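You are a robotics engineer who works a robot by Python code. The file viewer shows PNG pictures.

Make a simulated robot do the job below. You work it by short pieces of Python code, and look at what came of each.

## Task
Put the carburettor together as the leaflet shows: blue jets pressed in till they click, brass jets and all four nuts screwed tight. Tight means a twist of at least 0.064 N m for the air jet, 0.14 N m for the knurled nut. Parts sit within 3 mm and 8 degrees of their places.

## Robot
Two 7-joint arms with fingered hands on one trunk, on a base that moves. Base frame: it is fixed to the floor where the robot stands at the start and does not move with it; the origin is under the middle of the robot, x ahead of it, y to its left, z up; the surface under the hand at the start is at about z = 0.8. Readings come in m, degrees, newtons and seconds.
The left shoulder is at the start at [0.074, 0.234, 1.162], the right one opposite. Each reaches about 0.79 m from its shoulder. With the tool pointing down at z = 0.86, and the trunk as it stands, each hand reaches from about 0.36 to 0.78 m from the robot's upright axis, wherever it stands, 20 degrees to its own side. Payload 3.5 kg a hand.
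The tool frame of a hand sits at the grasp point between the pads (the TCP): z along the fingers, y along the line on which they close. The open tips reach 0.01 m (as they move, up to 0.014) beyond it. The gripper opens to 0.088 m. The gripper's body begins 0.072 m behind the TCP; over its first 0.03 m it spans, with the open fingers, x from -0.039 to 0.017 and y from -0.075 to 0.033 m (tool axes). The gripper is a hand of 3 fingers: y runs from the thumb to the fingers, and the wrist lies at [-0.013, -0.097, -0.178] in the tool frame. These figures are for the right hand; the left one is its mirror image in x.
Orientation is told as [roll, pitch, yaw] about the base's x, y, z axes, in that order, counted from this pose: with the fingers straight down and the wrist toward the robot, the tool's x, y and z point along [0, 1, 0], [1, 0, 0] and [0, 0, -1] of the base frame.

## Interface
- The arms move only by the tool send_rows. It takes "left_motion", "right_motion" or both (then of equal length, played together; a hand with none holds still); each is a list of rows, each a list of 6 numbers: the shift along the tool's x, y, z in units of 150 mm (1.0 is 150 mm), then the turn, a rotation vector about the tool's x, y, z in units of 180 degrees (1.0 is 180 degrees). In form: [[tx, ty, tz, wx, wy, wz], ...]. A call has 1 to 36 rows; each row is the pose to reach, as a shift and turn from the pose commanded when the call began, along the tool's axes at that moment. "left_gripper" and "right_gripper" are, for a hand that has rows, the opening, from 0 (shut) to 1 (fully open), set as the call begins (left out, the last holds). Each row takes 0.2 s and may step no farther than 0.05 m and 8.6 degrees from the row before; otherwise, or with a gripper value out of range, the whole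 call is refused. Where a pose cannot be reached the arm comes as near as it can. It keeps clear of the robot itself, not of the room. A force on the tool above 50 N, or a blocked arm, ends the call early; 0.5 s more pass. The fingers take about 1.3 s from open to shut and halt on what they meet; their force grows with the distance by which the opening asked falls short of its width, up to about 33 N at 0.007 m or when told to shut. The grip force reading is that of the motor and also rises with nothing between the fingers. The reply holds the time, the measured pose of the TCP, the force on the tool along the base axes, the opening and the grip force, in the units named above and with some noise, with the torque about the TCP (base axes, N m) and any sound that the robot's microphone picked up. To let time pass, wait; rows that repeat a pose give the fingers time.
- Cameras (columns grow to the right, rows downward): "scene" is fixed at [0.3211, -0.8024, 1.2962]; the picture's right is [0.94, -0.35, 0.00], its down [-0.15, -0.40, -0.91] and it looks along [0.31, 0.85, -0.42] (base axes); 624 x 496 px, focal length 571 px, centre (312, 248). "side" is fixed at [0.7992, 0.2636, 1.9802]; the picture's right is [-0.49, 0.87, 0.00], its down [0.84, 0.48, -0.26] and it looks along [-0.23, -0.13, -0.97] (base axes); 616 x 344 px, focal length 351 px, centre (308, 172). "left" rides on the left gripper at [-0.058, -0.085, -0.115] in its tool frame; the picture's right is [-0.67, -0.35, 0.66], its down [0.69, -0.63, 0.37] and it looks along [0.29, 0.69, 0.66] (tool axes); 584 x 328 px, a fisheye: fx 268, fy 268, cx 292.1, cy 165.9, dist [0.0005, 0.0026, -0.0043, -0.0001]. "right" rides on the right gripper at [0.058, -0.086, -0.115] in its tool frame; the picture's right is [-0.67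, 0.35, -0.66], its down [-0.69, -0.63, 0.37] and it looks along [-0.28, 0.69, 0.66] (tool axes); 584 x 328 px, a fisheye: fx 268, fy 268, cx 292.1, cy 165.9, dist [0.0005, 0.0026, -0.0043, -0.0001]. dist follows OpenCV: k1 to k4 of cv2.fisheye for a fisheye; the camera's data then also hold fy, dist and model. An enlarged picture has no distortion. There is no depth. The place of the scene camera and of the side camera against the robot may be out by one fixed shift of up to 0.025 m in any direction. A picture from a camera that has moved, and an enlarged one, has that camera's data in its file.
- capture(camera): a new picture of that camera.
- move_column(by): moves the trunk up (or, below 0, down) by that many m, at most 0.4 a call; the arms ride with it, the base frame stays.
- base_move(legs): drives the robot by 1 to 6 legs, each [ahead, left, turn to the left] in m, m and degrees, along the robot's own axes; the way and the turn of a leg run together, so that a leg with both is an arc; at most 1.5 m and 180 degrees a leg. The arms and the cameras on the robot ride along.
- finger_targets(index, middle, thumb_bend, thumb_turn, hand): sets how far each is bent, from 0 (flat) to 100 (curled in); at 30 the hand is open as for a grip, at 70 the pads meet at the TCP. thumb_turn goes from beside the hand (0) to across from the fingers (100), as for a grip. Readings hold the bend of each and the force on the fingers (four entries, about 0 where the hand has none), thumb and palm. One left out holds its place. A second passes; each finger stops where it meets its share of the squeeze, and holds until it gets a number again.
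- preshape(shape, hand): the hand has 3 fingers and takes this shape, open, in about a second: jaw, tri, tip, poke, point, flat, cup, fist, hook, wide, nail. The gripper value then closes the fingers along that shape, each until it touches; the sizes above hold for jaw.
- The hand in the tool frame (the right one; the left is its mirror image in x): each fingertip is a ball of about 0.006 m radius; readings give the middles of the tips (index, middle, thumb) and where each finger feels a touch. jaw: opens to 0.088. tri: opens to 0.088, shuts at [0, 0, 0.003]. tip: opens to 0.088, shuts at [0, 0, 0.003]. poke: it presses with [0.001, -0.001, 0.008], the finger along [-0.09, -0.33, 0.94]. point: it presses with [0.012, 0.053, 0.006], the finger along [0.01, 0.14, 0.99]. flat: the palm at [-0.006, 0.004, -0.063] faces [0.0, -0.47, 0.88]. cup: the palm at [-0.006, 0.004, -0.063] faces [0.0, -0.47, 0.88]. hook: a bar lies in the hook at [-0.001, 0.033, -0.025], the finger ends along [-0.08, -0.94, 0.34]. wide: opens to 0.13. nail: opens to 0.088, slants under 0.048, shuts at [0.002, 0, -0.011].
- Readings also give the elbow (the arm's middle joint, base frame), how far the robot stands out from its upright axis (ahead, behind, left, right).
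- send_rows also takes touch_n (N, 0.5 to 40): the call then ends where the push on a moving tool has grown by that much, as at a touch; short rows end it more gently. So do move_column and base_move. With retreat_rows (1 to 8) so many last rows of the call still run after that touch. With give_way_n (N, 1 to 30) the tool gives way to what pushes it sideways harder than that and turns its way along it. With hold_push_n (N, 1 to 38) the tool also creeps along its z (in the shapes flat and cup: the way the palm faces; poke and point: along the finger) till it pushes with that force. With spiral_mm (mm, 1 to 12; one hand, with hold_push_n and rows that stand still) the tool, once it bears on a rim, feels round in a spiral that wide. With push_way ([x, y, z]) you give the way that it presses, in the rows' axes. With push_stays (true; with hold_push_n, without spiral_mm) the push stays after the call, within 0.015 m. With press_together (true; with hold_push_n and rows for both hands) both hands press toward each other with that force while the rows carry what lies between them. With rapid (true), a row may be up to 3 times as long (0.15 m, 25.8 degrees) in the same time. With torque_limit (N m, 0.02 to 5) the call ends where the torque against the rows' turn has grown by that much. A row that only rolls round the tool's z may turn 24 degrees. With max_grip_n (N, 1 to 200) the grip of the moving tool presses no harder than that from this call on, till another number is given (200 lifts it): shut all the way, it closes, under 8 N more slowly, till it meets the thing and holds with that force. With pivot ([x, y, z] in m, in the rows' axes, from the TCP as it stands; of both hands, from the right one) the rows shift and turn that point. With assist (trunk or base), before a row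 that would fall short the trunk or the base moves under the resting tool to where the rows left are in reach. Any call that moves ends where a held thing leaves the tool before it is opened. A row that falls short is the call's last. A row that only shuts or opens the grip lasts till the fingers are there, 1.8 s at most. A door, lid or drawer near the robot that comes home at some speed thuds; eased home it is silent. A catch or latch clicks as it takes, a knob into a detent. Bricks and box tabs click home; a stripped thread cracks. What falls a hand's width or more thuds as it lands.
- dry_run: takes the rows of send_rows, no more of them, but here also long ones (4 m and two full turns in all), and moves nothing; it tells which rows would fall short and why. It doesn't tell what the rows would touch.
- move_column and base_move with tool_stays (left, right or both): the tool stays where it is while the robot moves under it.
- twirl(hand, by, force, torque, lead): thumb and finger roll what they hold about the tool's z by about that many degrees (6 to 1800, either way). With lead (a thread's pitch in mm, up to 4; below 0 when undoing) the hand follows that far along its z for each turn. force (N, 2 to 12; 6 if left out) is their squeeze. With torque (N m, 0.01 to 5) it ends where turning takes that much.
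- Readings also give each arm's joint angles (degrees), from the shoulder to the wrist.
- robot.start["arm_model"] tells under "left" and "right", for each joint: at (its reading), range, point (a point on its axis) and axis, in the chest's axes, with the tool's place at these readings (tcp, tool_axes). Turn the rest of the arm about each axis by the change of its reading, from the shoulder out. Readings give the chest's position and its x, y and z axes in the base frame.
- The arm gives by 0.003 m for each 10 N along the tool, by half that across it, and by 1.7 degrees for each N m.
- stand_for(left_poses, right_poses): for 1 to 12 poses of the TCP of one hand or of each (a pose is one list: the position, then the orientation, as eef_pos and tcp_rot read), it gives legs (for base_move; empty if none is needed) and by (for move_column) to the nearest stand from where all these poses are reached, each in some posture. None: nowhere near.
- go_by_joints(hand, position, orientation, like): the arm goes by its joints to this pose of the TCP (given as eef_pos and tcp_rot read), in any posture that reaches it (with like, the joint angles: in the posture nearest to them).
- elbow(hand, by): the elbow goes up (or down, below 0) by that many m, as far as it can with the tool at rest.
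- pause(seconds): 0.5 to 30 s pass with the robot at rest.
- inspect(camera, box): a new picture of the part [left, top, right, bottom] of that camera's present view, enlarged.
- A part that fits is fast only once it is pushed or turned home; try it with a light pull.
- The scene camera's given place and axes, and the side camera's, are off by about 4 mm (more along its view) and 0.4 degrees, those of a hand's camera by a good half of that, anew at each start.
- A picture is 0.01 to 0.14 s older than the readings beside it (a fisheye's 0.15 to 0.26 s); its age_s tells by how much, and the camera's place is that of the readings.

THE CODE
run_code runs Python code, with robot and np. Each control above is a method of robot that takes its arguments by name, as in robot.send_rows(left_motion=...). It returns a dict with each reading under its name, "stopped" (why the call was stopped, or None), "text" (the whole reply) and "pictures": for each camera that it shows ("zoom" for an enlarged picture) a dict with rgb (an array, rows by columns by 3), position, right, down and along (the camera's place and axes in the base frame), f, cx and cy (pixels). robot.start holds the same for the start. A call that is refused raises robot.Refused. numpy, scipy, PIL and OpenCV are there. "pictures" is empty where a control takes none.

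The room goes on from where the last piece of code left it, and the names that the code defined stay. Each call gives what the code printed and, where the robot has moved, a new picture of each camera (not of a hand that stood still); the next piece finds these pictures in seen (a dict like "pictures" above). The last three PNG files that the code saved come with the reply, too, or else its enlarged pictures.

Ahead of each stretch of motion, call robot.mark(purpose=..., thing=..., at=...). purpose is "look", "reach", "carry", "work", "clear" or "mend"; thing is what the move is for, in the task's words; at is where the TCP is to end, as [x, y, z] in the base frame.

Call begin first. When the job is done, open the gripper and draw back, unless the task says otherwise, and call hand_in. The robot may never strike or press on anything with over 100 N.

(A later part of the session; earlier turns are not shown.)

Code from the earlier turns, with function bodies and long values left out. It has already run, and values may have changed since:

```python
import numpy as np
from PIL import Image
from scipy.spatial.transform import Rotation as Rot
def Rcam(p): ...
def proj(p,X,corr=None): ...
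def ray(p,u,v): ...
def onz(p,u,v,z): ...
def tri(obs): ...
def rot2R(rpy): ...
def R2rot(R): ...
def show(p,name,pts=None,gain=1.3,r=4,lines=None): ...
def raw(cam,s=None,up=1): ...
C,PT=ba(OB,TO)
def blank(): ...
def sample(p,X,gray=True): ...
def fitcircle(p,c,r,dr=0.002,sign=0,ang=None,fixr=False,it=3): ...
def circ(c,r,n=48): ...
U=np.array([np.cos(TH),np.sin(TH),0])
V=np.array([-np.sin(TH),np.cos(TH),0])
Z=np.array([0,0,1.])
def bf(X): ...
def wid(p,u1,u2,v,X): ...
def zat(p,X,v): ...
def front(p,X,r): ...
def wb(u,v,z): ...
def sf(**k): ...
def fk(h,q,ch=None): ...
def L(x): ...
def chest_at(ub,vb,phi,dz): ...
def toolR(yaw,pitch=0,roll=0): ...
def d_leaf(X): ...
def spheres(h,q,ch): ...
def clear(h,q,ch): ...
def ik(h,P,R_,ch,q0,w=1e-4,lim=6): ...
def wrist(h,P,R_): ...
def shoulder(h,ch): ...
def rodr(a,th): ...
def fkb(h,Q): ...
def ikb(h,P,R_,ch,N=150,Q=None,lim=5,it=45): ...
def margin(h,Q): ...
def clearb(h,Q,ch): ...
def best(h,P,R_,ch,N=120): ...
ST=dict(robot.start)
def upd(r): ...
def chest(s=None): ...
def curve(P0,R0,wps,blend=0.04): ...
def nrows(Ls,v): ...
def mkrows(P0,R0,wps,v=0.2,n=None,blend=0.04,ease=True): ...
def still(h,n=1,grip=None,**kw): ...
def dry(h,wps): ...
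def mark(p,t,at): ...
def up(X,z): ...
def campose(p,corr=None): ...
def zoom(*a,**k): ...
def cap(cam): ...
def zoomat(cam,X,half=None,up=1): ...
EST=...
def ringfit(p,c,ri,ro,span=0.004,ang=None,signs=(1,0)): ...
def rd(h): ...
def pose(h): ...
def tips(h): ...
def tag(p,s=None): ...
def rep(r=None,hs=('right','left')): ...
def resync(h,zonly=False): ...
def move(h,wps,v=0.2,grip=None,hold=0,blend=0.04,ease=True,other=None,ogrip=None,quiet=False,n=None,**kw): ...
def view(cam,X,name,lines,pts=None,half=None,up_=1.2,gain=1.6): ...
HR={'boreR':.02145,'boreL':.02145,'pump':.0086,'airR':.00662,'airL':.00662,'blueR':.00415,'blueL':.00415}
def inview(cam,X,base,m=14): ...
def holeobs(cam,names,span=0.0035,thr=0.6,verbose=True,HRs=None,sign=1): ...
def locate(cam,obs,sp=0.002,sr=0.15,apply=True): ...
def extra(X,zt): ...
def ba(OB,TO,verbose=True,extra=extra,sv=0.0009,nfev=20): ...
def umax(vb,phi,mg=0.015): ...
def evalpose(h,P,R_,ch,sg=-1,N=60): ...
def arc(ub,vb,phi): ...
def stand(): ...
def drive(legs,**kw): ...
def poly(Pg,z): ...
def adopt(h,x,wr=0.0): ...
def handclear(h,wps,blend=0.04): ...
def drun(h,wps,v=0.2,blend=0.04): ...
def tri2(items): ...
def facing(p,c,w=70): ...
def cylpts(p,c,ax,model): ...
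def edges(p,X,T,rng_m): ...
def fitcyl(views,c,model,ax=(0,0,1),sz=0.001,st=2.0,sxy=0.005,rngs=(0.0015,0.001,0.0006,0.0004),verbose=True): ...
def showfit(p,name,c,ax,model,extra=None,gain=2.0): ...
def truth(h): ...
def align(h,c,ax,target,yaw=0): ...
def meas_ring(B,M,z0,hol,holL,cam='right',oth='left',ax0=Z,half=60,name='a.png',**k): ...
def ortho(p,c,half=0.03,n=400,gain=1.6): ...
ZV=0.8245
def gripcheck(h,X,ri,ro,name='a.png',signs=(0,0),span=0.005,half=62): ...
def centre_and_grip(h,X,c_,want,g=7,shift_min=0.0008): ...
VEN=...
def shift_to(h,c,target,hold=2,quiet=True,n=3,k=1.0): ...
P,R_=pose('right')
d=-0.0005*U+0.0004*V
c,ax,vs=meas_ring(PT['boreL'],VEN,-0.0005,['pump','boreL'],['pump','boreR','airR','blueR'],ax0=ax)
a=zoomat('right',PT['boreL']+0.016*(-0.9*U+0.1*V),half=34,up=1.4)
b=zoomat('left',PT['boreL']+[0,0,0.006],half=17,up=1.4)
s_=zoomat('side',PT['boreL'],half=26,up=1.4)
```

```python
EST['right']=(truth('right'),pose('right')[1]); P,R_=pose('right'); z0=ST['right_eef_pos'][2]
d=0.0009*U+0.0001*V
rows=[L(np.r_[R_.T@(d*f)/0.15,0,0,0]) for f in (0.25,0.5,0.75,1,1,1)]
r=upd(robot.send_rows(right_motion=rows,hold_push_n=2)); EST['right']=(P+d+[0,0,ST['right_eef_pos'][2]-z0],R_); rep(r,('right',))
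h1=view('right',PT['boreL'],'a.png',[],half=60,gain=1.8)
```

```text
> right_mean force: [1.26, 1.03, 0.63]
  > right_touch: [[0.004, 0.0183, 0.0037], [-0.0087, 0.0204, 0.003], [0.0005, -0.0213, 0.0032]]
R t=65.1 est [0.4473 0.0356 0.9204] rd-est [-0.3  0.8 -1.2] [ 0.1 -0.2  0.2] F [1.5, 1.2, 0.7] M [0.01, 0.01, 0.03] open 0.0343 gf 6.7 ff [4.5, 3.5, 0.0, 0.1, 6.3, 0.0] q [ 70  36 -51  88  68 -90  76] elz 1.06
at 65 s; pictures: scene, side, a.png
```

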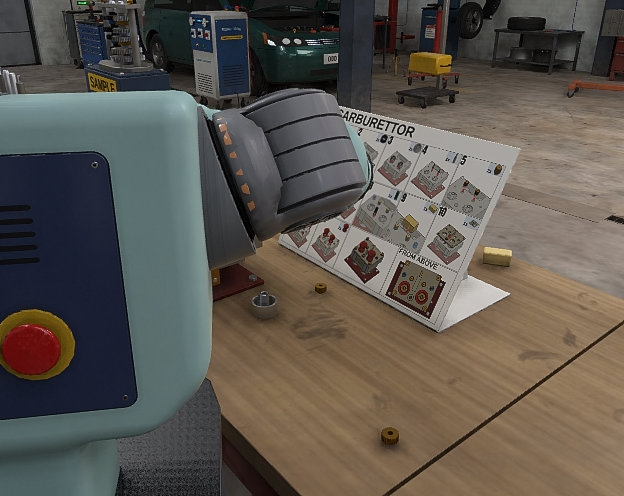

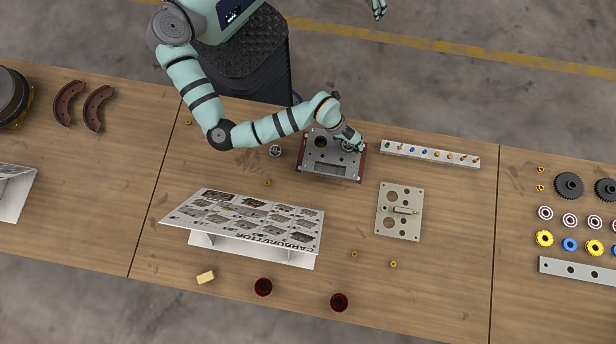

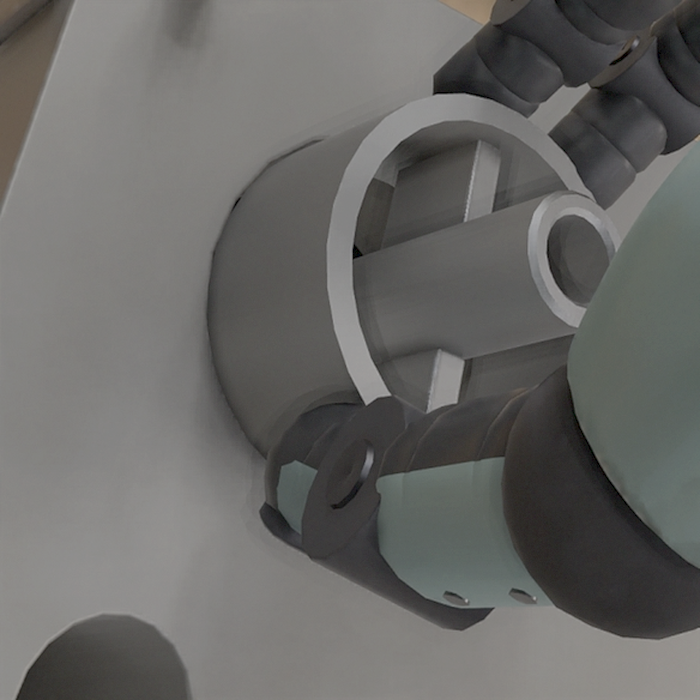

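```python
def pushmove(h,d,f=2,n=4,hold=3,**kw):
    P,R_=pose(h); z0=ST[h+'_eef_pos'][2]
    rows=[L(np.r_[R_.T@(d*min(1,(i+1)/n))/0.15,0,0,0]) for i in range(n+hold)]
    r=upd(robot.send_rows(**{h+'_motion':rows},hold_push_n=f,**kw)); EST[h]=(P+d*[1,1,0]+[0,0,ST[h+'_eef_pos'][2]-z0],R_); rep(r,(h,))
    if h+'_mean force' in r: print('   mean force bench',bf(r[h+'_mean force']).round(2))
    return r
r=pushmove('right',0.0007*U+0.0003*V,2,n=3,hold=4)
h1=view('right',PT['boreL'],'a.png',[],half=60,gain=1.8)
s_=zoomat('side',PT['boreL'],half=26,up=1.2); show(s_,'c.png',gain=1.4)
```

```text
> right_mean force: [-0.29, 0.8, -0.21]
  > right_touch: [[0.003, 0.0188, 0.0043], [-0.0086, 0.0188, 0.0038], [0.001, -0.0207, 0.0033]]
R t=66.7 est [0.448  0.0359 0.918 ] rd-est [-2.2  1.2 -1.2] [-0.  -0.3  0.1] F [-0.3, 0.1, -0.3] M [0.01, -0.01, -0.03] open 0.0344 gf 7.2 ff [4.7, 3.0, 0.0, 0.0, 6.2, 0.0] q [ 70  36 -51  88  68 -90  76] elz 1.06
   mean force bench [-0.01  0.85 -0.21]
at 67 s; pictures: scene, side, a.png, c.png
```

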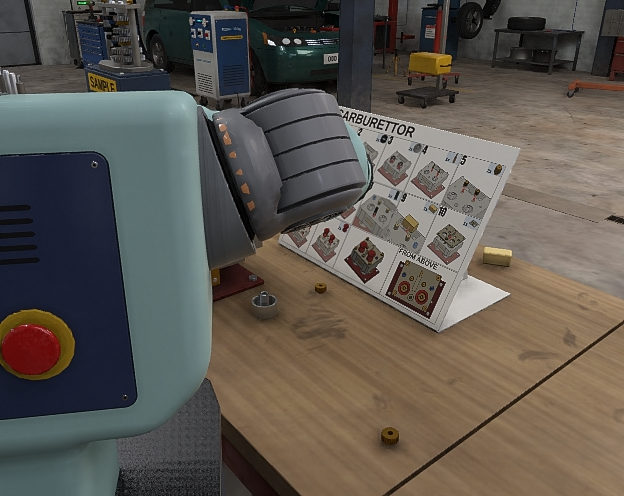

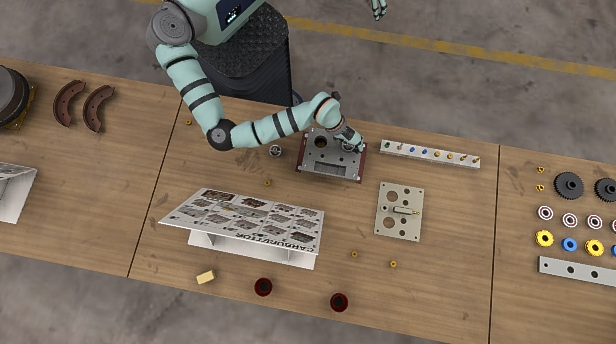

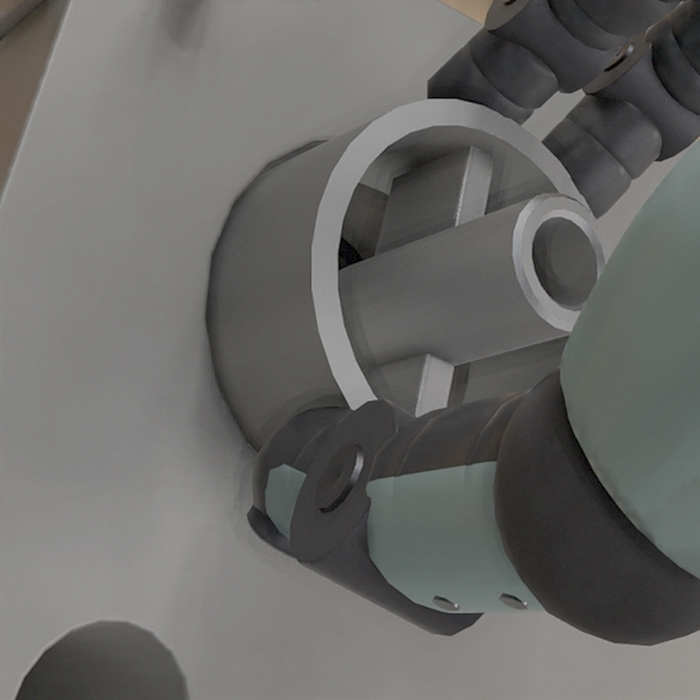

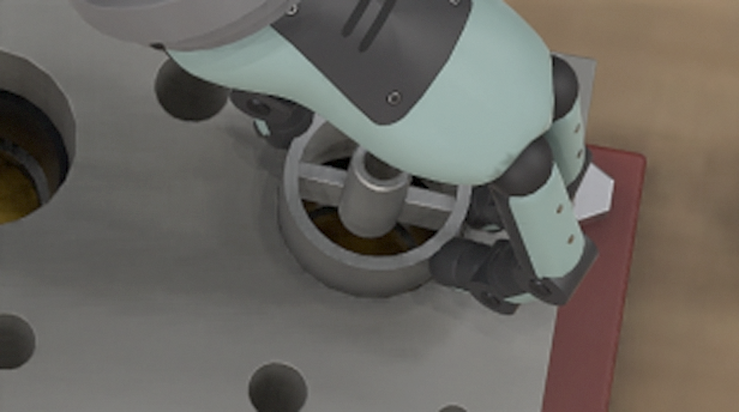

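```python
P,R_=pose('right')
r=move('right',[(P+0.0003*V+[0,0,-0.0045],R_)],v=0.015,touch_n=4)
mark('clear','grey venturi in the left bore',pose('right')[0]+[0,0,0.05])
still('right',2,grip=0.059)
h1=view('right',PT['boreL'],'a.png',[],half=60,gain=1.8)
s_=zoomat('side',PT['boreL'],half=26,up=1.2); show(s_,'c.png',gain=1.4)
```

```text
> right_touch: [[0.0045, 0.0184, 0.0045], [-0.0082, 0.0189, 0.0034], [0.0015, -0.0214, 0.0028]]
R t=67.6 est [0.448  0.0362 0.9135] rd-est [-0.6  1.6 -1.2] [-0.  -0.3  0.2] F [-0.1, -0.4, -0.8] M [0.0, -0.02, 0.0] open 0.0343 gf 7.6 ff [4.2, 3.0, 0.0, 0.0, 6.5, 0.0] q [ 69  36 -51  88  67 -90  75] elz 1.05
  > right_mean force: [-0.02, 0.07, -0.27]
R t=68.9 est [0.448  0.0362 0.9135] rd-est [-0.9  1.9 -1.4] [-0.  -0.3  0.1] F [0.3, -0.3, 0.0] M [-0.03, -0.03, -0.01] open 0.0604 gf 0.1 ff [0.1, 0.1, 0.0, 0.0, 0.0, 0.0] q [ 69  36 -51  88  67 -90  75] elz 1.06
at 69 s; pictures: scene, right, side, a.png, c.png
```

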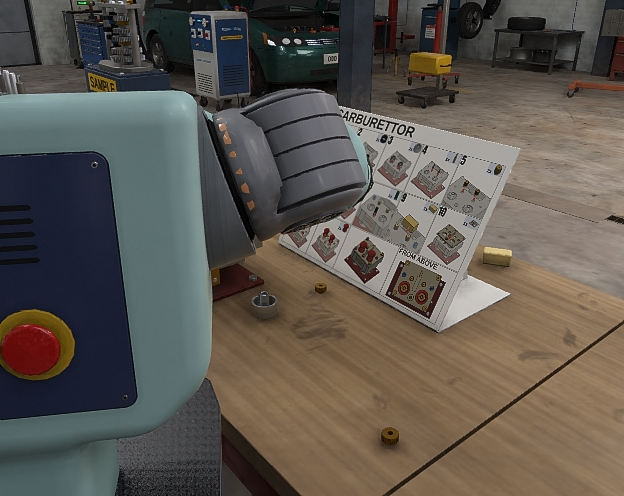

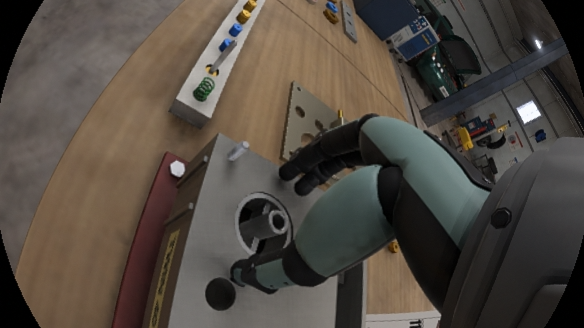

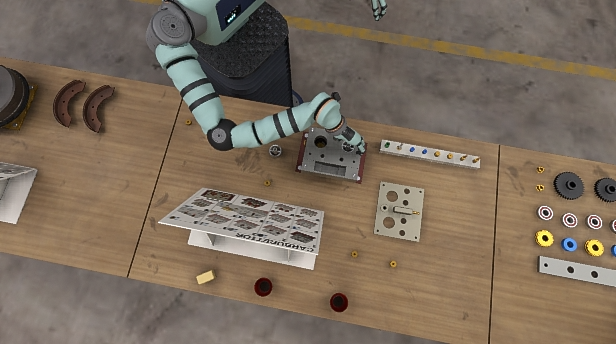

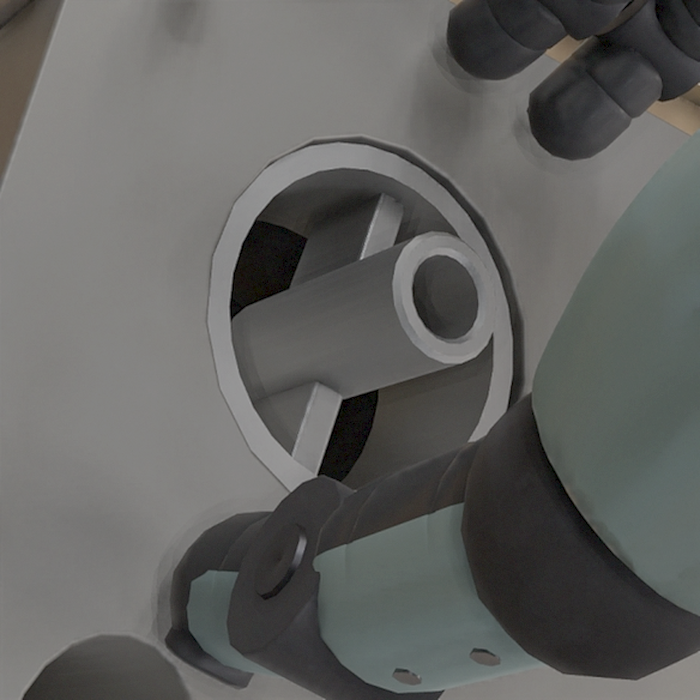

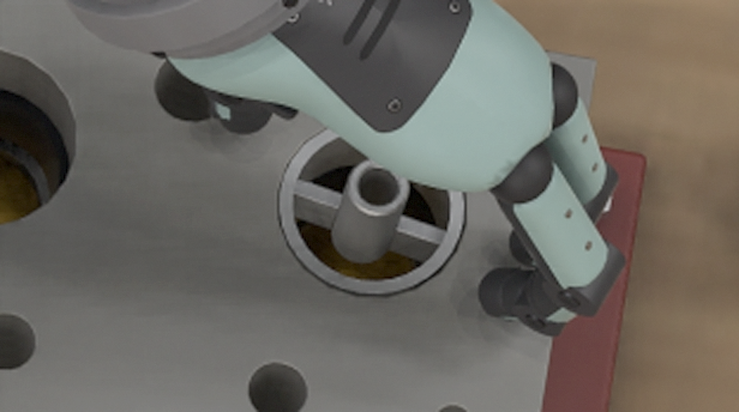

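```python
def barangle(p,c,z):
    A=np.radians(np.arange(-40,40.1,0.5)); out=[]
    best=None
    for a in A:
        d=np.cos(a)*V-np.sin(a)*U; n=np.cross(Z,d); rr=np.r_[np.linspace(-0.0165,-0.009,12),np.linspace(0.009,0.0165,12)]
        for off in np.linspace(-0.003,0.003,25):
            X=up(c,z)+rr[:,None]*d+off*n
            s=(sample(p,X+n*0.0008)+sample(p,X-n*0.0008)-sample(p,X+n*0.0021)-sample(p,X-n*0.0021)).mean()
            if best is None or s>best[0]: best=(s,np.degrees(a),off)
    return best
o=holeobs('right',['pump','boreL'],thr=0.3,verbose=False); locate('right',o,sr=0.05)
cv,axv=fitcyl([h1,s_],PT['boreL']+[0,0,-0.0215],[VEN[0],VEN[1],VEN[4],VEN[5]],sz=0.002,st=2); print(bf(cv-PT['boreL'])*1000)
zb=cv[2]+0.016
print(barangle(s_,cv,zb),barangle(h1,cv,zb))
Image.fromarray(np.concatenate([ortho(p,up(cv,zb),0.026,400) for p in (s_,h1)],1)).save('a.png')
```

```text
locate right dpos(bench) [-1.29  0.06 -0.13] drot [-0.   -0.    0.01] res mm 0.02
  fit [0.4489 0.0354 0.8797] tilt(u,v) deg [ 0.3 -0.6] inliers 282 / 396
[ -0.2532   0.313  -21.8964]
(np.float64(103.44978190899155), np.float64(-10.0), np.float64(0.0002500000000000002)) (np.float64(95.3116728314875), np.float64(-8.0), np.float64(0.0))
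at 69 s; pictures: a.png
```

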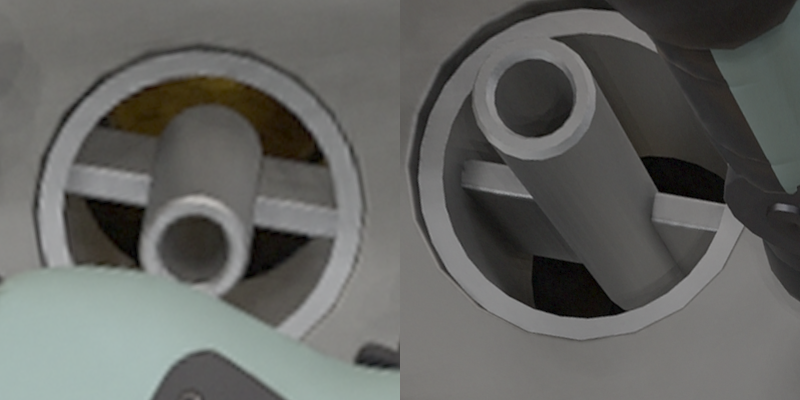

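```python
EST['right']=(truth('right'),pose('right')[1]); P,R_=pose('right')
mark('mend','grey venturi turned in the left bore',P)
G=up(cv,0.9125)-R_@[-0.0018,0,0]
move('right',[(G,R_)],n=2,grip=0.026,quiet=True)
still('right',1,grip=0,max_grip_n=4)
s_=zoomat('side',PT['boreL'],half=26,up=1.2); h1=zoomat('right',PT['boreL'],half=60,up=1.2)
b1=barangle(s_,cv,zb); print(b1)
Image.fromarray(np.concatenate([ortho(p,up(cv,zb),0.026,400) for p in (s_,h1)],1)).save('a.png')
```

```text
> right_mean force: [-0.09, -0.32, 0.1]
  > right_touch: [[0.0024, 0.0041, 0.0048], [-0.0077, 0.0042, 0.0048], [-0.002, -0.0062, 0.0041]]
R t=72.1 est [0.4472 0.036  0.9125] rd-est [ 1.5  2.4 -2.1] [-0.  -0.3  0.1] F [0.4, 0.9, -0.2] M [0.02, -0.03, 0.02] open 0.0038 gf 3.5 ff [2.2, 1.9, 0.0, 0.0, 4.0, 0.1] q [ 69  36 -51  88  67 -89  75] elz 1.05
(np.float64(23.458737200263304), np.float64(-40.0), np.float64(-0.003))
at 72 s; pictures: scene, right, side, a.png
```

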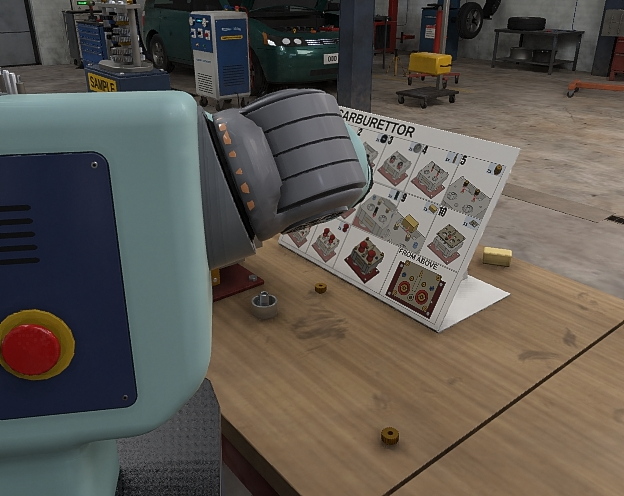

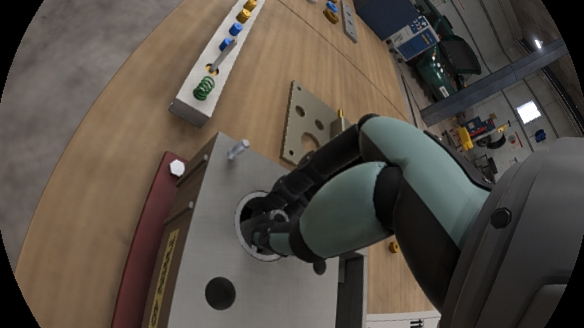

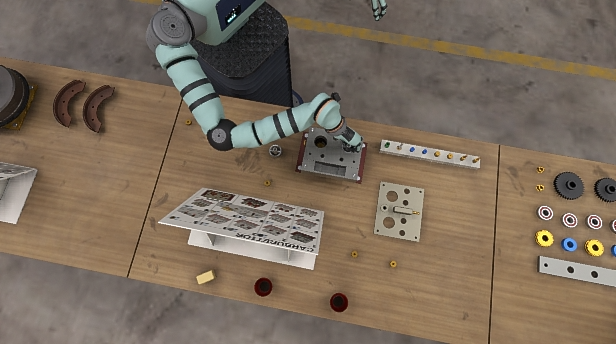

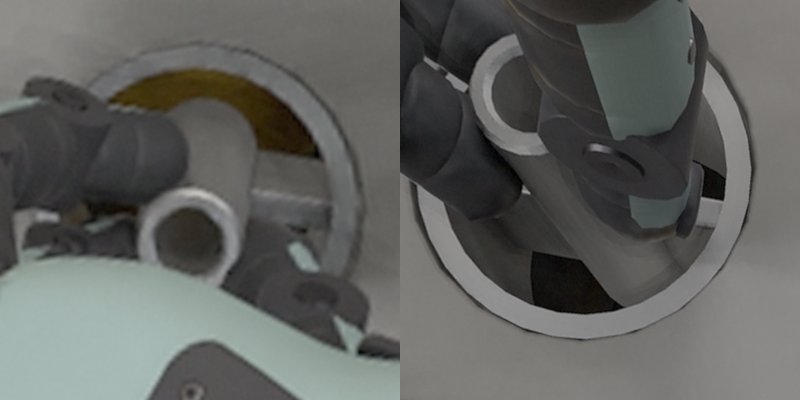

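```python
def turn_about(h,c,deg):
    P,R_=pose(h); Q=Rot.from_rotvec(Z*np.radians(deg)); cc=up(c,P[2]); return cc+Q.apply(P-cc),Q.as_matrix()@R_
move('right',[turn_about('right',cv,9)],n=3,quiet=True)
still('right',1,grip=0.059)
s_=zoomat('side',PT['boreL'],half=26,up=1.2); h1=zoomat('right',PT['boreL'],half=60,up=1.2)
print(barangle(s_,cv,zb),barangle(h1,cv,zb))
Image.fromarray(np.concatenate([ortho(p,up(cv,zb),0.026,400) for p in (s_,h1)],1)).save('a.png')
```

```text
> right_mean force: [0.12, -0.27, -0.14]
R t=74.8 est [0.4472 0.0358 0.9125] rd-est [-0.6  1.5 -2.4] [-0.1 -0.1  0.1] F [-0.2, -1.0, 0.2] M [0.02, 0.01, -0.01] open 0.0609 gf 0.0 ff [0.1, 0.0, 0.0, 0.1, 0.1, 0.1] q [ 68  37 -50  87  70 -83  63] elz 1.05
(np.float64(97.39730081712632), np.float64(-7.0), np.float64(-0.001)) (np.float64(83.73152722223806), np.float64(-14.999999999999998), np.float64(-0.003))
at 75 s; pictures: scene, right, side, a.png
```

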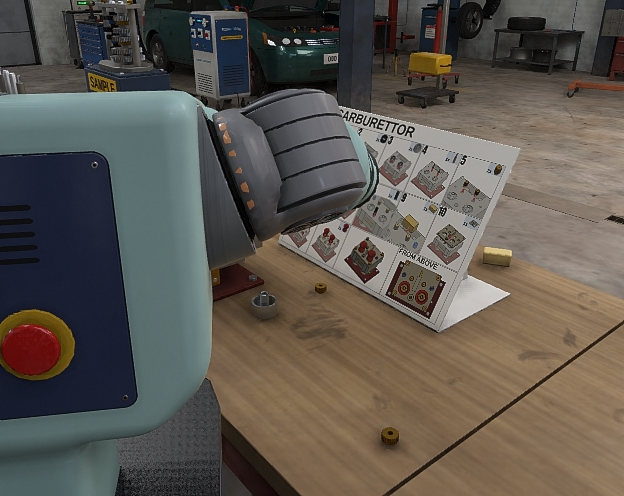

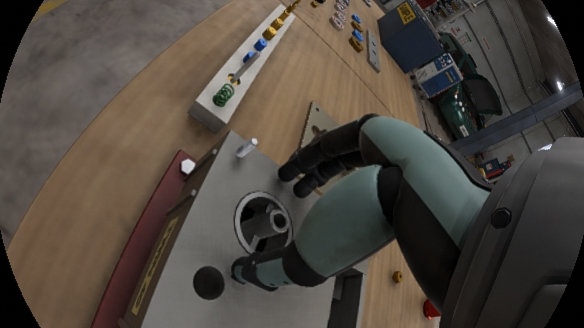

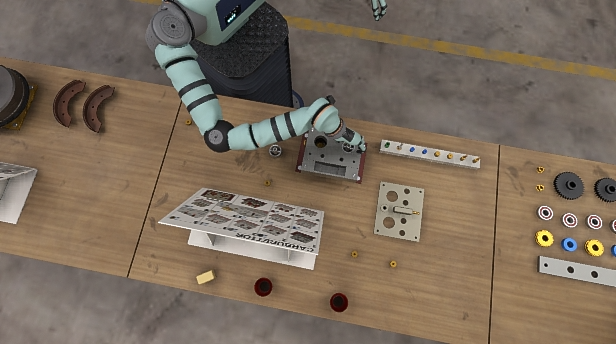

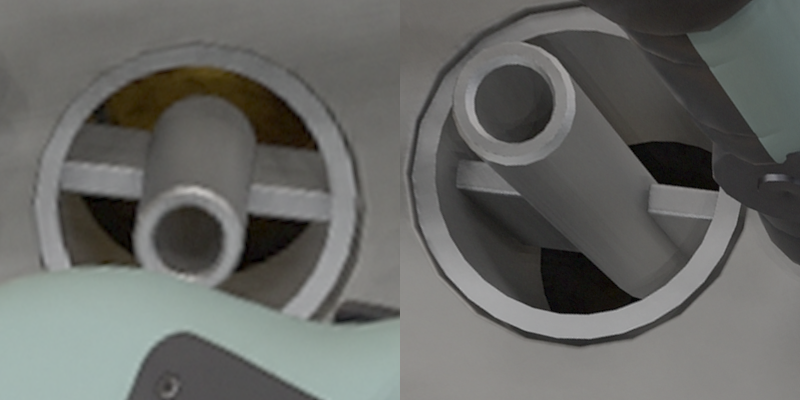

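```python
o=holeobs('right',['pump','boreL'],thr=0.3,verbose=False); locate('right',o,sr=0.05)
cv,axv=fitcyl([h1,s_],cv,[VEN[0],VEN[1],VEN[4],VEN[5]],sz=0.002,st=3); print(bf(cv-PT['boreL'])*1000)
EST['right']=(truth('right'),pose('right')[1]); P,R_=pose('right'); print('bore in tool',(PT['boreL']-P)@R_*1000)
G=up(PT['boreL'],P[2])-R_@[-0.0018,0,0]
if np.linalg.norm(G-P)>0.0008: move('right',[(G,R_)],n=2,grip=0.026,quiet=True)
still('right',1,grip=0,max_grip_n=7)
move('right',[turn_about('right',PT['boreL'],9)],n=3,hold=2)
s_=zoomat('side',PT['boreL'],half=26,up=1.2); h1=zoomat('right',PT['boreL'],half=60,up=1.2)
Image.fromarray(np.concatenate([ortho(p,up(PT['boreL'],zb),0.026,400) for p in (s_,h1)],1)).save('a.png')
```

```text
locate right dpos(bench) [0.14 0.08 0.37] drot [ 0.01  0.   -0.02] res mm 0.09
  fit [0.4498 0.036  0.8797] tilt(u,v) deg [ 0.4 -0.6] inliers 278 / 396
[  0.6472   0.9256 -21.8883]
bore in tool [-1.9871 -0.3597 11.2445]
  > right_mean force: [-0.02, 0.57, -0.07]
  > right_touch: [[0.0028, 0.0009, 0.0019], [-0.0072, 0.0029, 0.0042], [-0.0008, -0.0076, 0.0038]]
R t=77.6 est [0.4473 0.0358 0.9129] rd-est [-1.1  1.3 -2.3] [-0.1 -0.1  0.1] F [-0.3, 1.3, 0.1] M [-0.02, -0.03, 0.01] open 0.003 gf 7.1 ff [4.6, 3.7, 0.0, 0.0, 5.6, 0.1] q [ 68  37 -50  87  70 -83  63] elz 1.05
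  > right_mean force: [-1.75, 1.53, 0.16]
  > right_touch: [[0.0028, 0.0024, 0.0038], [-0.0072, 0.0029, 0.0039], [-0.001, -0.0076, 0.002]]
R t=79.1 est [0.4472 0.0355 0.9129] rd-est [-1.   1.2 -2.2] [ 0.2 -0.3 -0. ] F [-1.0, 0.4, -0.1] M [0.02, 0.01, -0.02] open 0.0037 gf 6.7 ff [5.0, 4.0, 0.0, 0.0, 5.9, 0.0] q [ 68  38 -49  86  74 -79  50] elz 1.05
at 79 s; pictures: scene, right, side, a.png
```

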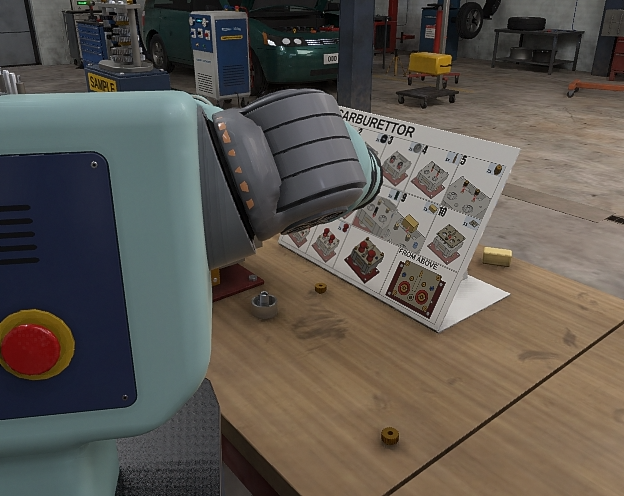

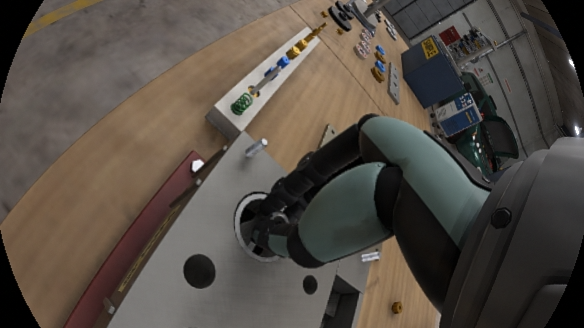

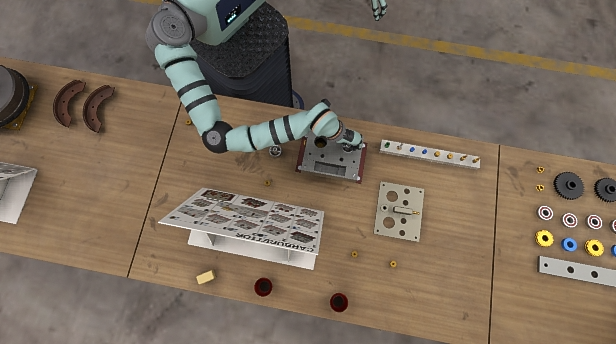

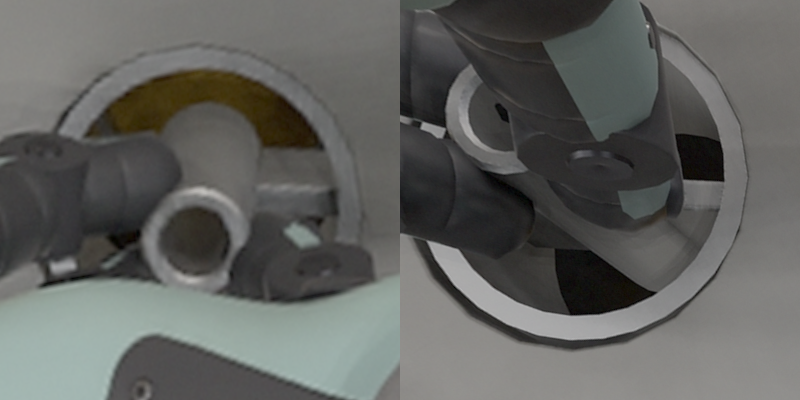

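```python
mark('clear','grey venturi in the left bore',pose('right')[0]+[0,0,0.05])
still('right',1,grip=0.04)
X=wb(0.483,-0.204,ZV); R1=toolR(88); G=up(X,0.8218)-R1@[-0.0015,0,0]
P,R_=pose('right')
wps=[(P+[0,0,0.045],R_,0.03),(up(G,0.955),R1,0.06),(G,R1)]
drun('right',wps)
mark('reach','second grey venturi (step 3)',G)
move('right',wps,v=0.18,grip=0.059,hold=2)
c_=gripcheck('right',X,0.0179,0.02085)
s_=zoomat('side',PT['boreL'],half=26,up=1.2); print('bar',barangle(s_,PT['boreL'],zb))
```

```text
> right_mean force: [-0.59, 0.46, -0.13]
R t=80.6 est [0.4472 0.0355 0.9129] rd-est [ 1.   1.6 -1.2] [ 0.1 -0.3 -0. ] F [0.6, 0.2, -0.1] M [-0.05, -0.01, 0.03] open 0.0392 gf 0.0 ff [0.1, 0.0, 0.0, 0.0, 0.1, 0.1] q [ 68  38 -49  86  74 -78  49] elz 1.05
12 rows: every row is in reach
leaflet clearance 0.156 at [ 0.482 -0.204  0.822] part 2 wrist-shoulder 0.279 0.47
  > right_mean force: [0.17, 0.11, -0.13]
R t=84.5 est [ 0.4815 -0.2039  0.8218] rd-est [ 2.3  3.3 -1.8] [ 0.1 -0.3 -0. ] F [0.0, -0.2, 0.5] M [-0.03, -0.03, -0.01] open 0.0598 gf 0.1 ff [0.1, 0.0, 0.0, 0.0, 0.1, 0.0] q [ 28  69 -41 126  58 -62  52] elz 1.04
score 1.29 part in tool [ 0.1 -2.1 -2.7]
bar (np.float64(125.91101467702697), np.float64(-2.5), np.float64(-0.0007499999999999998))
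at 84 s; pictures: scene, right, side, a.png
```

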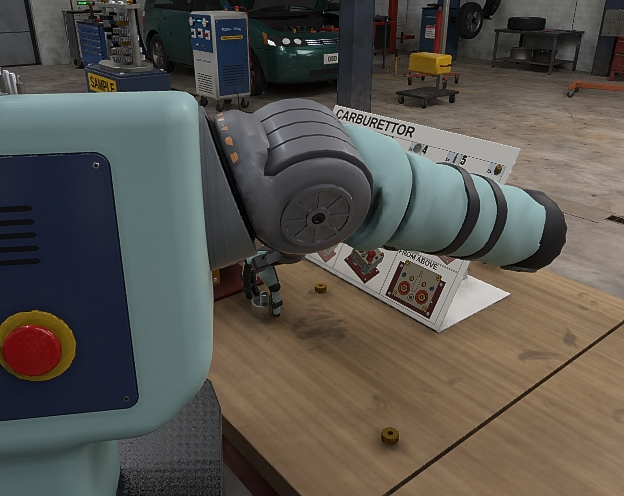

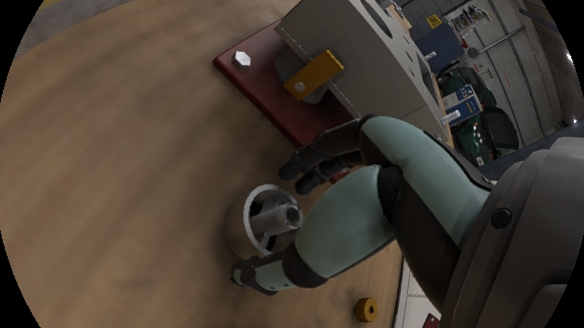

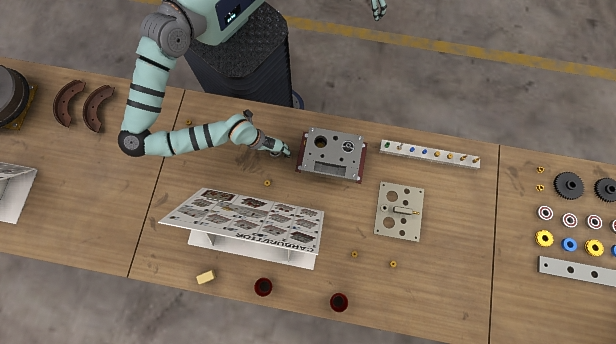

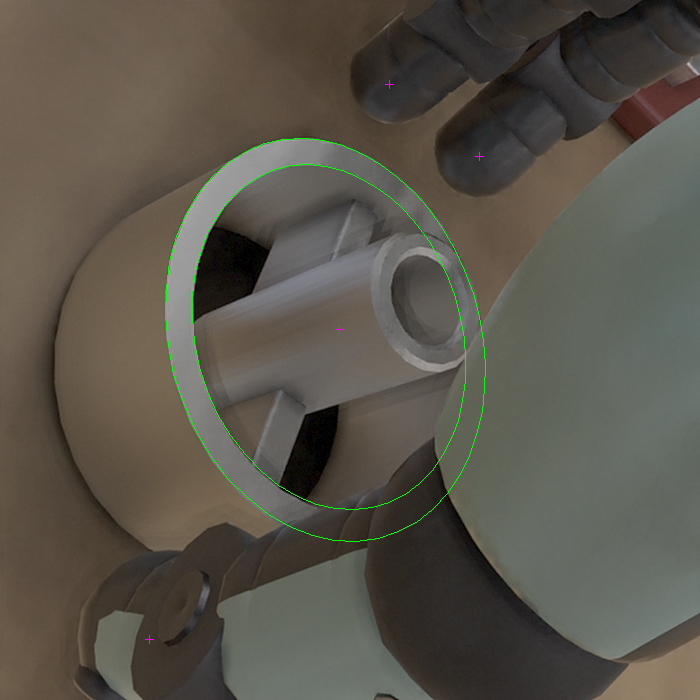

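```python
pz=zoomat('right',X,half=62,up=1.2)
cc,aa=fitcyl([pz],c_-[0,0,0.0207],VEN,sz=0.004,st=0.5); P,R_=pose('right'); print('rim in tool',(cc+[0,0,0.0207]-P)@R_*1000)
pq=zoomat('scene',X,up=1.2); show(pq,'a.png',tips('right'),lines=[circ(X,.02085)],gain=1.8)
```

```text
fit [ 0.4807 -0.2073  0.8053] tilt(u,v) deg [0.2 0.4] inliers 181 / 259
rim in tool [ 0.6483 -3.4155 -4.2003]
at 84 s; pictures: a.png
```

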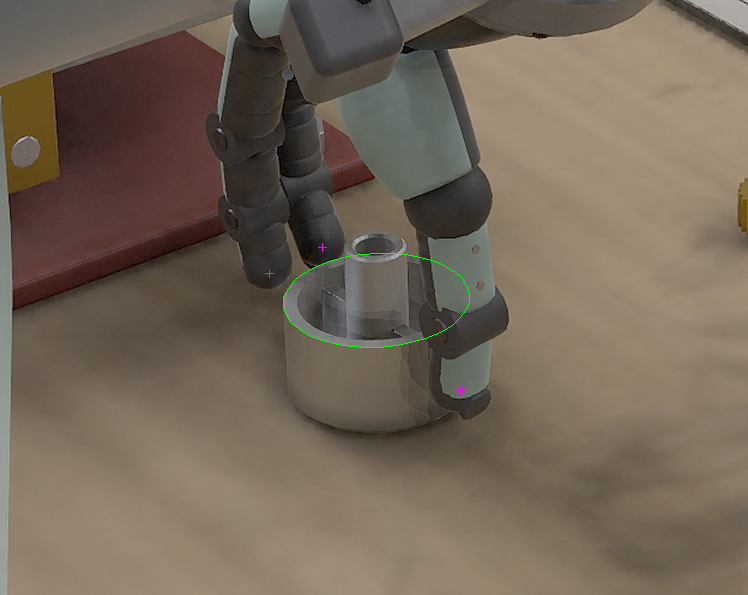

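```python
P,R_=pose('right'); rim=cc+[0,0,0.0207]; EST['right']=(P+(X-rim),R_)
G=up(X,0.8215)-R_@[-0.001,0,0]
move('right',[(G,R_)],n=2,quiet=True)
still('right',1,grip=0,max_grip_n=7)
pz=zoomat('right',X,half=62,up=1.2); cc,aa=fitcyl([pz],X-[0,0,0.0207],VEN,sz=0.003,st=1); P,R_=pose('right'); OFF=(cc-P)@R_; print('bottom in tool',OFF*1000)
R2=toolR(88-3.8+2); G=PT['boreR']+[0,0,0.003]-R2@OFF
wps=[(up(P,0.95),R_,0.045),(up(G,0.965),R2,0.03),(G,R2)]
drun('right',wps)
mark('carry','grey venturi into the right bore',G+[0,0,-0.011])
move('right',wps,v=0.15,hold=2)
print(list(holeobs('right',list(HR))))
c,ax,vs=meas_ring(PT['boreR'],VEN,0.003,['pump','boreR'],['pump','airL','blueL'])
```

```text
> right_mean force: [0.13, 0.22, 0.11]
  > right_touch: [[0.004, 0.0172, 0.0041], [-0.0087, 0.0189, 0.0032], [0.0006, -0.0223, 0.0016]]
R t=86.8 est [ 0.482  -0.204   0.8215] rd-est [-1.3 -1.6 -0.7] [ 0.1 -0.3 -0. ] F [-0.5, -0.9, 0.0] M [0.0, 0.02, -0.02] open 0.0359 gf 4.3 ff [1.8, 1.1, 0.1, 0.1, 3.0, 0.1] q [ 27  70 -41 127  58 -62  53] elz 1.04
  fit [ 0.4838 -0.2043  0.8033] tilt(u,v) deg [-0. -0.] inliers 133 / 259
bottom in tool [-1.8424 -0.2955 18.1862]
10 rows: every row is in reach
leaflet clearance 0.156 at [ 0.482 -0.204  0.822] part 2 wrist-shoulder 0.28 0.386
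  > right_mean force: [0.13, -0.15, -0.71]
  > right_touch: [[0.0042, 0.0178, 0.0034], [-0.0093, 0.0183, 0.0034], [-0.0006, -0.0213, 0.0025]]
R t=89.8 est [ 0.4472 -0.054   0.9228] rd-est [-2.4 -2.7 -0.7] [ 0.1 -0.2 -0. ] F [0.1, -0.6, -1.1] M [0.0, 0.0, 0.04] open 0.0349 gf 7.2 ff [3.4, 2.3, 0.0, 0.1, 5.5, 0.0] q [ 60  52 -47 111  76 -85  64] elz 1.06
    boreR score 0.29 d [1.   0.16] res 0.25
    boreL score 0.42 d [1.47 2.14] res 0.14
    pump score 1.0 d [1.53 2.63] res 0.07
    airR score 0.07 d [-3.41 -2.6 ] res 0.29
    airL score 0.06 d [-2.16  4.23] res 0.32
    blueR score 1.0 d [0.76 2.97] res 0.04
    blueL score 0.09 d [-3.34  1.61] res 0.2
['pump', 'blueR']
  locate right dpos(bench) [-1.04 -1.26 -1.48] drot [ 0. -0. -0.] res mm 0.0
  locate left dpos(bench) [-1.24 -0.51  0.63] drot [ 0.01 -0.06 -0.11] res mm 0.12
   score 297 part-hole mm [-2.25 -3.1   3.84] tilt [3.3 0.1]
   score 170 part-hole mm [-1.29  0.8   2.51] tilt [ 1.1 -2.6]
   score 167 part-hole mm [0.03 0.68 2.47] tilt [ 1.4 -1.9]
at 90 s; pictures: scene, right, side, a.png
```

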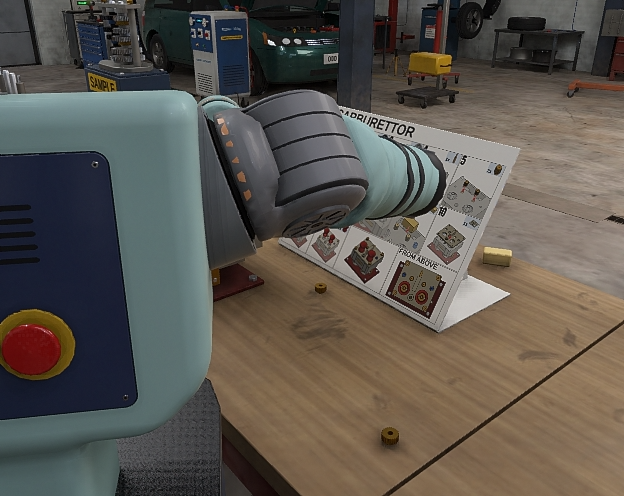

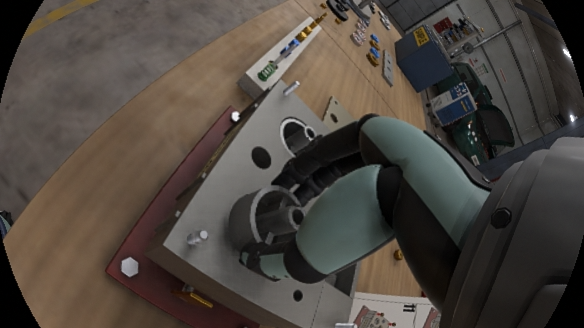

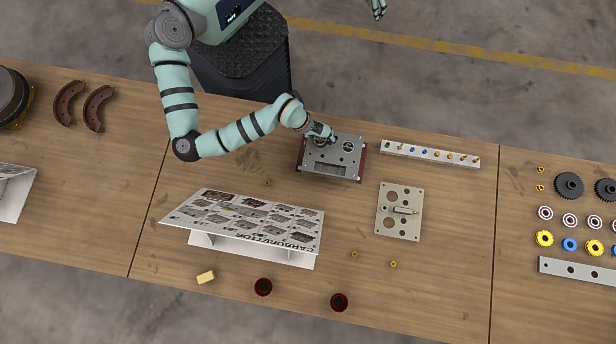

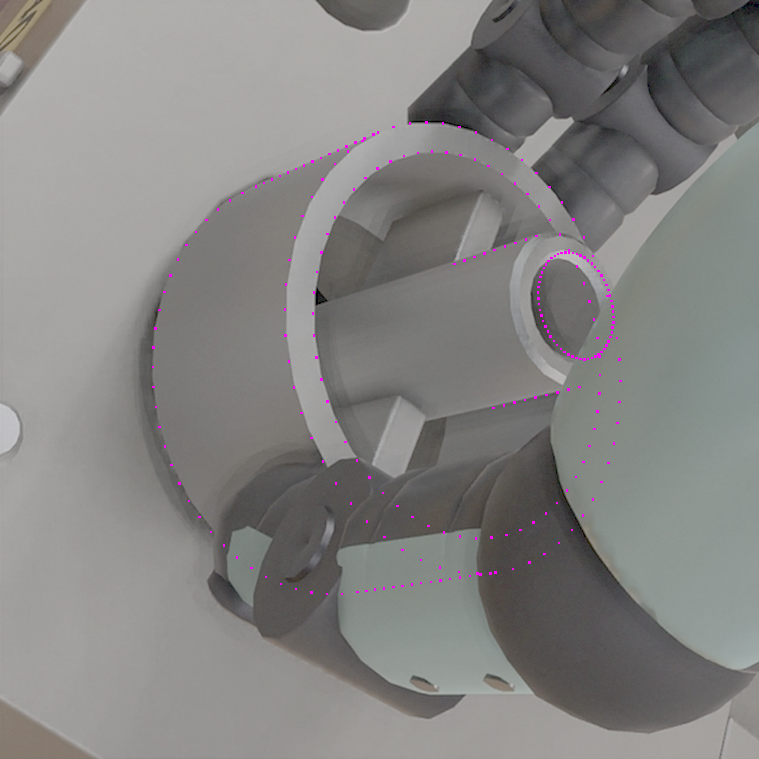

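```python
VEN=[('c',.02085,.0207,0),('c',.0179,.0207,0),('c',.02085,0,1),('s',.02085,.001,.02),('c',.0043,.0347,0),('s',.0068,.022,.033)]
def meas(B,M,z0,hol,holL,cam='right',oth='left',ax0=Z,half=60,name='a.png',xy0=None,spread=1.0,zc=0.01,halfo=25,gain=1.8,**k):
    o=holeobs(cam,hol,thr=0.55,verbose=False,span=0.0045); x=locate(cam,o,sr=0.06); print('   holes',list(o))
    vs=[zoomat(cam,B+[0,0,zc],half=half,up=1.3)]
    if holL:
        o=holeobs(oth,holL,thr=0.6,verbose=False); locate(oth,o,sr=0.1,sp=0.001); vs.append(zoomat(oth,B+[0,0,zc],half=halfo,up=1.2))
    c0=B+[0,0,z0]+x[3:] if xy0 is None else xy0
    out=[]
    for du,dv in [(0,0),(1,0),(-1,0),(0,1),(0,-1)]:
        c,ax=fitcyl(vs,c0+(du*U+dv*V)/1000*spread,M,ax=ax0,verbose=False,**{'sz':0.001,'st':4,**k})
        sc=0
        for p in vs:
            X,T=cylpts(p,c,ax,M); E,n,w,s=edges(p,X,T,0.0004); sc+=(w*(np.abs(((E-proj(p,X))*n).sum(1)/s)<0.00018)).sum()
        out.append((sc,c,ax))
    out.sort(key=lambda t:-t[0])
    for sc,c,ax in out[:3]: print('   score',round(sc),'part-hole mm',(bf(c-B)*1000).round(2),'tilt',np.degrees(bf(ax)[:2]).round(1))
    sc,c,ax=out[0]; showfit(vs[0],name,c,ax,M,gain=gain)
    return c,ax,vs
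c,ax,vs=meas(PT['boreR'],VEN,0.003,['pump','blueR'],['pump','airL','blueL','airR'],ax0=Z+0.04*U)
showfit(vs[1],'b.png',c,ax,VEN,[circ(PT['boreR'],.02145)],1.8)
```

```text
locate right dpos(bench) [-1.65 -3.4   0.91] drot [ 0.02 -0.02 -0.04] res mm 0.09
   holes ['pump', 'blueR']
  locate left dpos(bench) [-1.42 -0.5   0.73] drot [ 0.03 -0.09 -0.12] res mm 0.08
   score 355 part-hole mm [-1.87 -2.97  3.31] tilt [ 3.5 -0.9]
   score 347 part-hole mm [-1.82 -2.98  3.36] tilt [ 3.4 -0.9]
   score 339 part-hole mm [-1.84 -2.99  3.42] tilt [ 3.3 -1. ]
at 90 s; pictures: a.png, b.png
```

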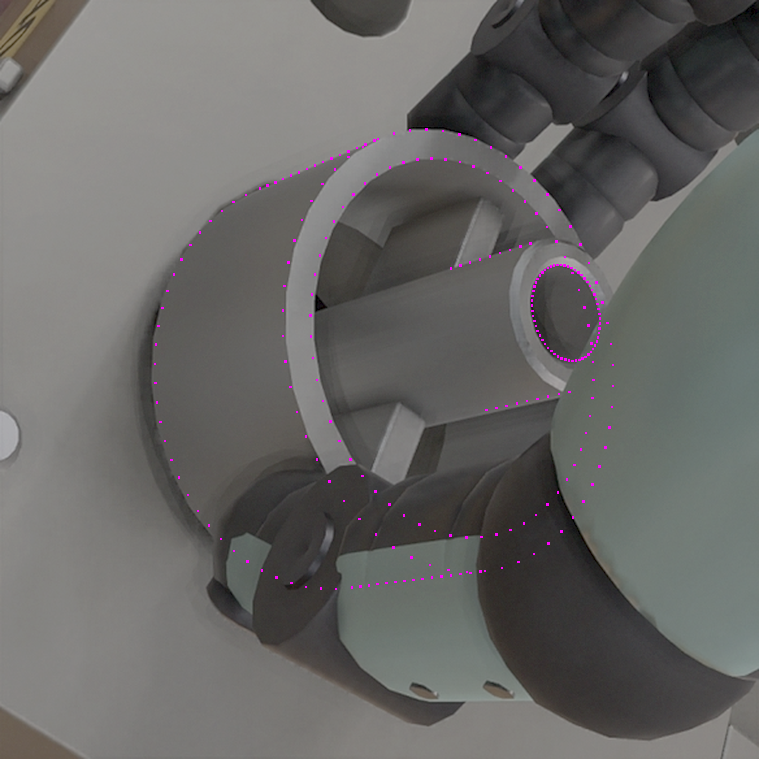

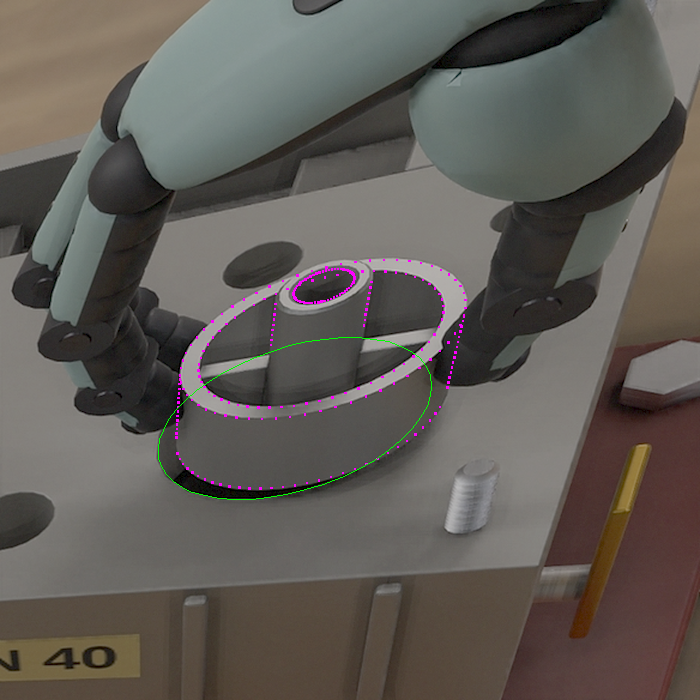

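```python
B=PT['boreR']
shift_to('right',c,B+[0,0,0.002]-0.0004*U,n=4)
c,ax,vs=meas(B,VEN,0.002,['pump','blueR'],['pump','airL','blueL','airR'],ax0=ax)
print('bar',barangle(vs[0],c+ax*0.016,c[2]+0.016))
```

```text
locate right dpos(bench) [0.16 0.73 0.48] drot [ 0.02 -0.02 -0.04] res mm 0.07
   holes ['pump', 'blueR']
  locate left dpos(bench) [-1.51 -0.1   0.43] drot [ 0.07 -0.13 -0.12] res mm 0.08
   score 356 part-hole mm [0.29 0.66 2.43] tilt [ 3.6 -0.8]
   score 347 part-hole mm [0.34 0.67 2.47] tilt [ 3.5 -0.8]
   score 345 part-hole mm [0.36 0.73 2.44] tilt [ 3.5 -0.9]
bar (np.float64(58.02352052996062), np.float64(2.5), np.float64(-0.0005))
at 91 s; pictures: scene, right, side, a.png
```

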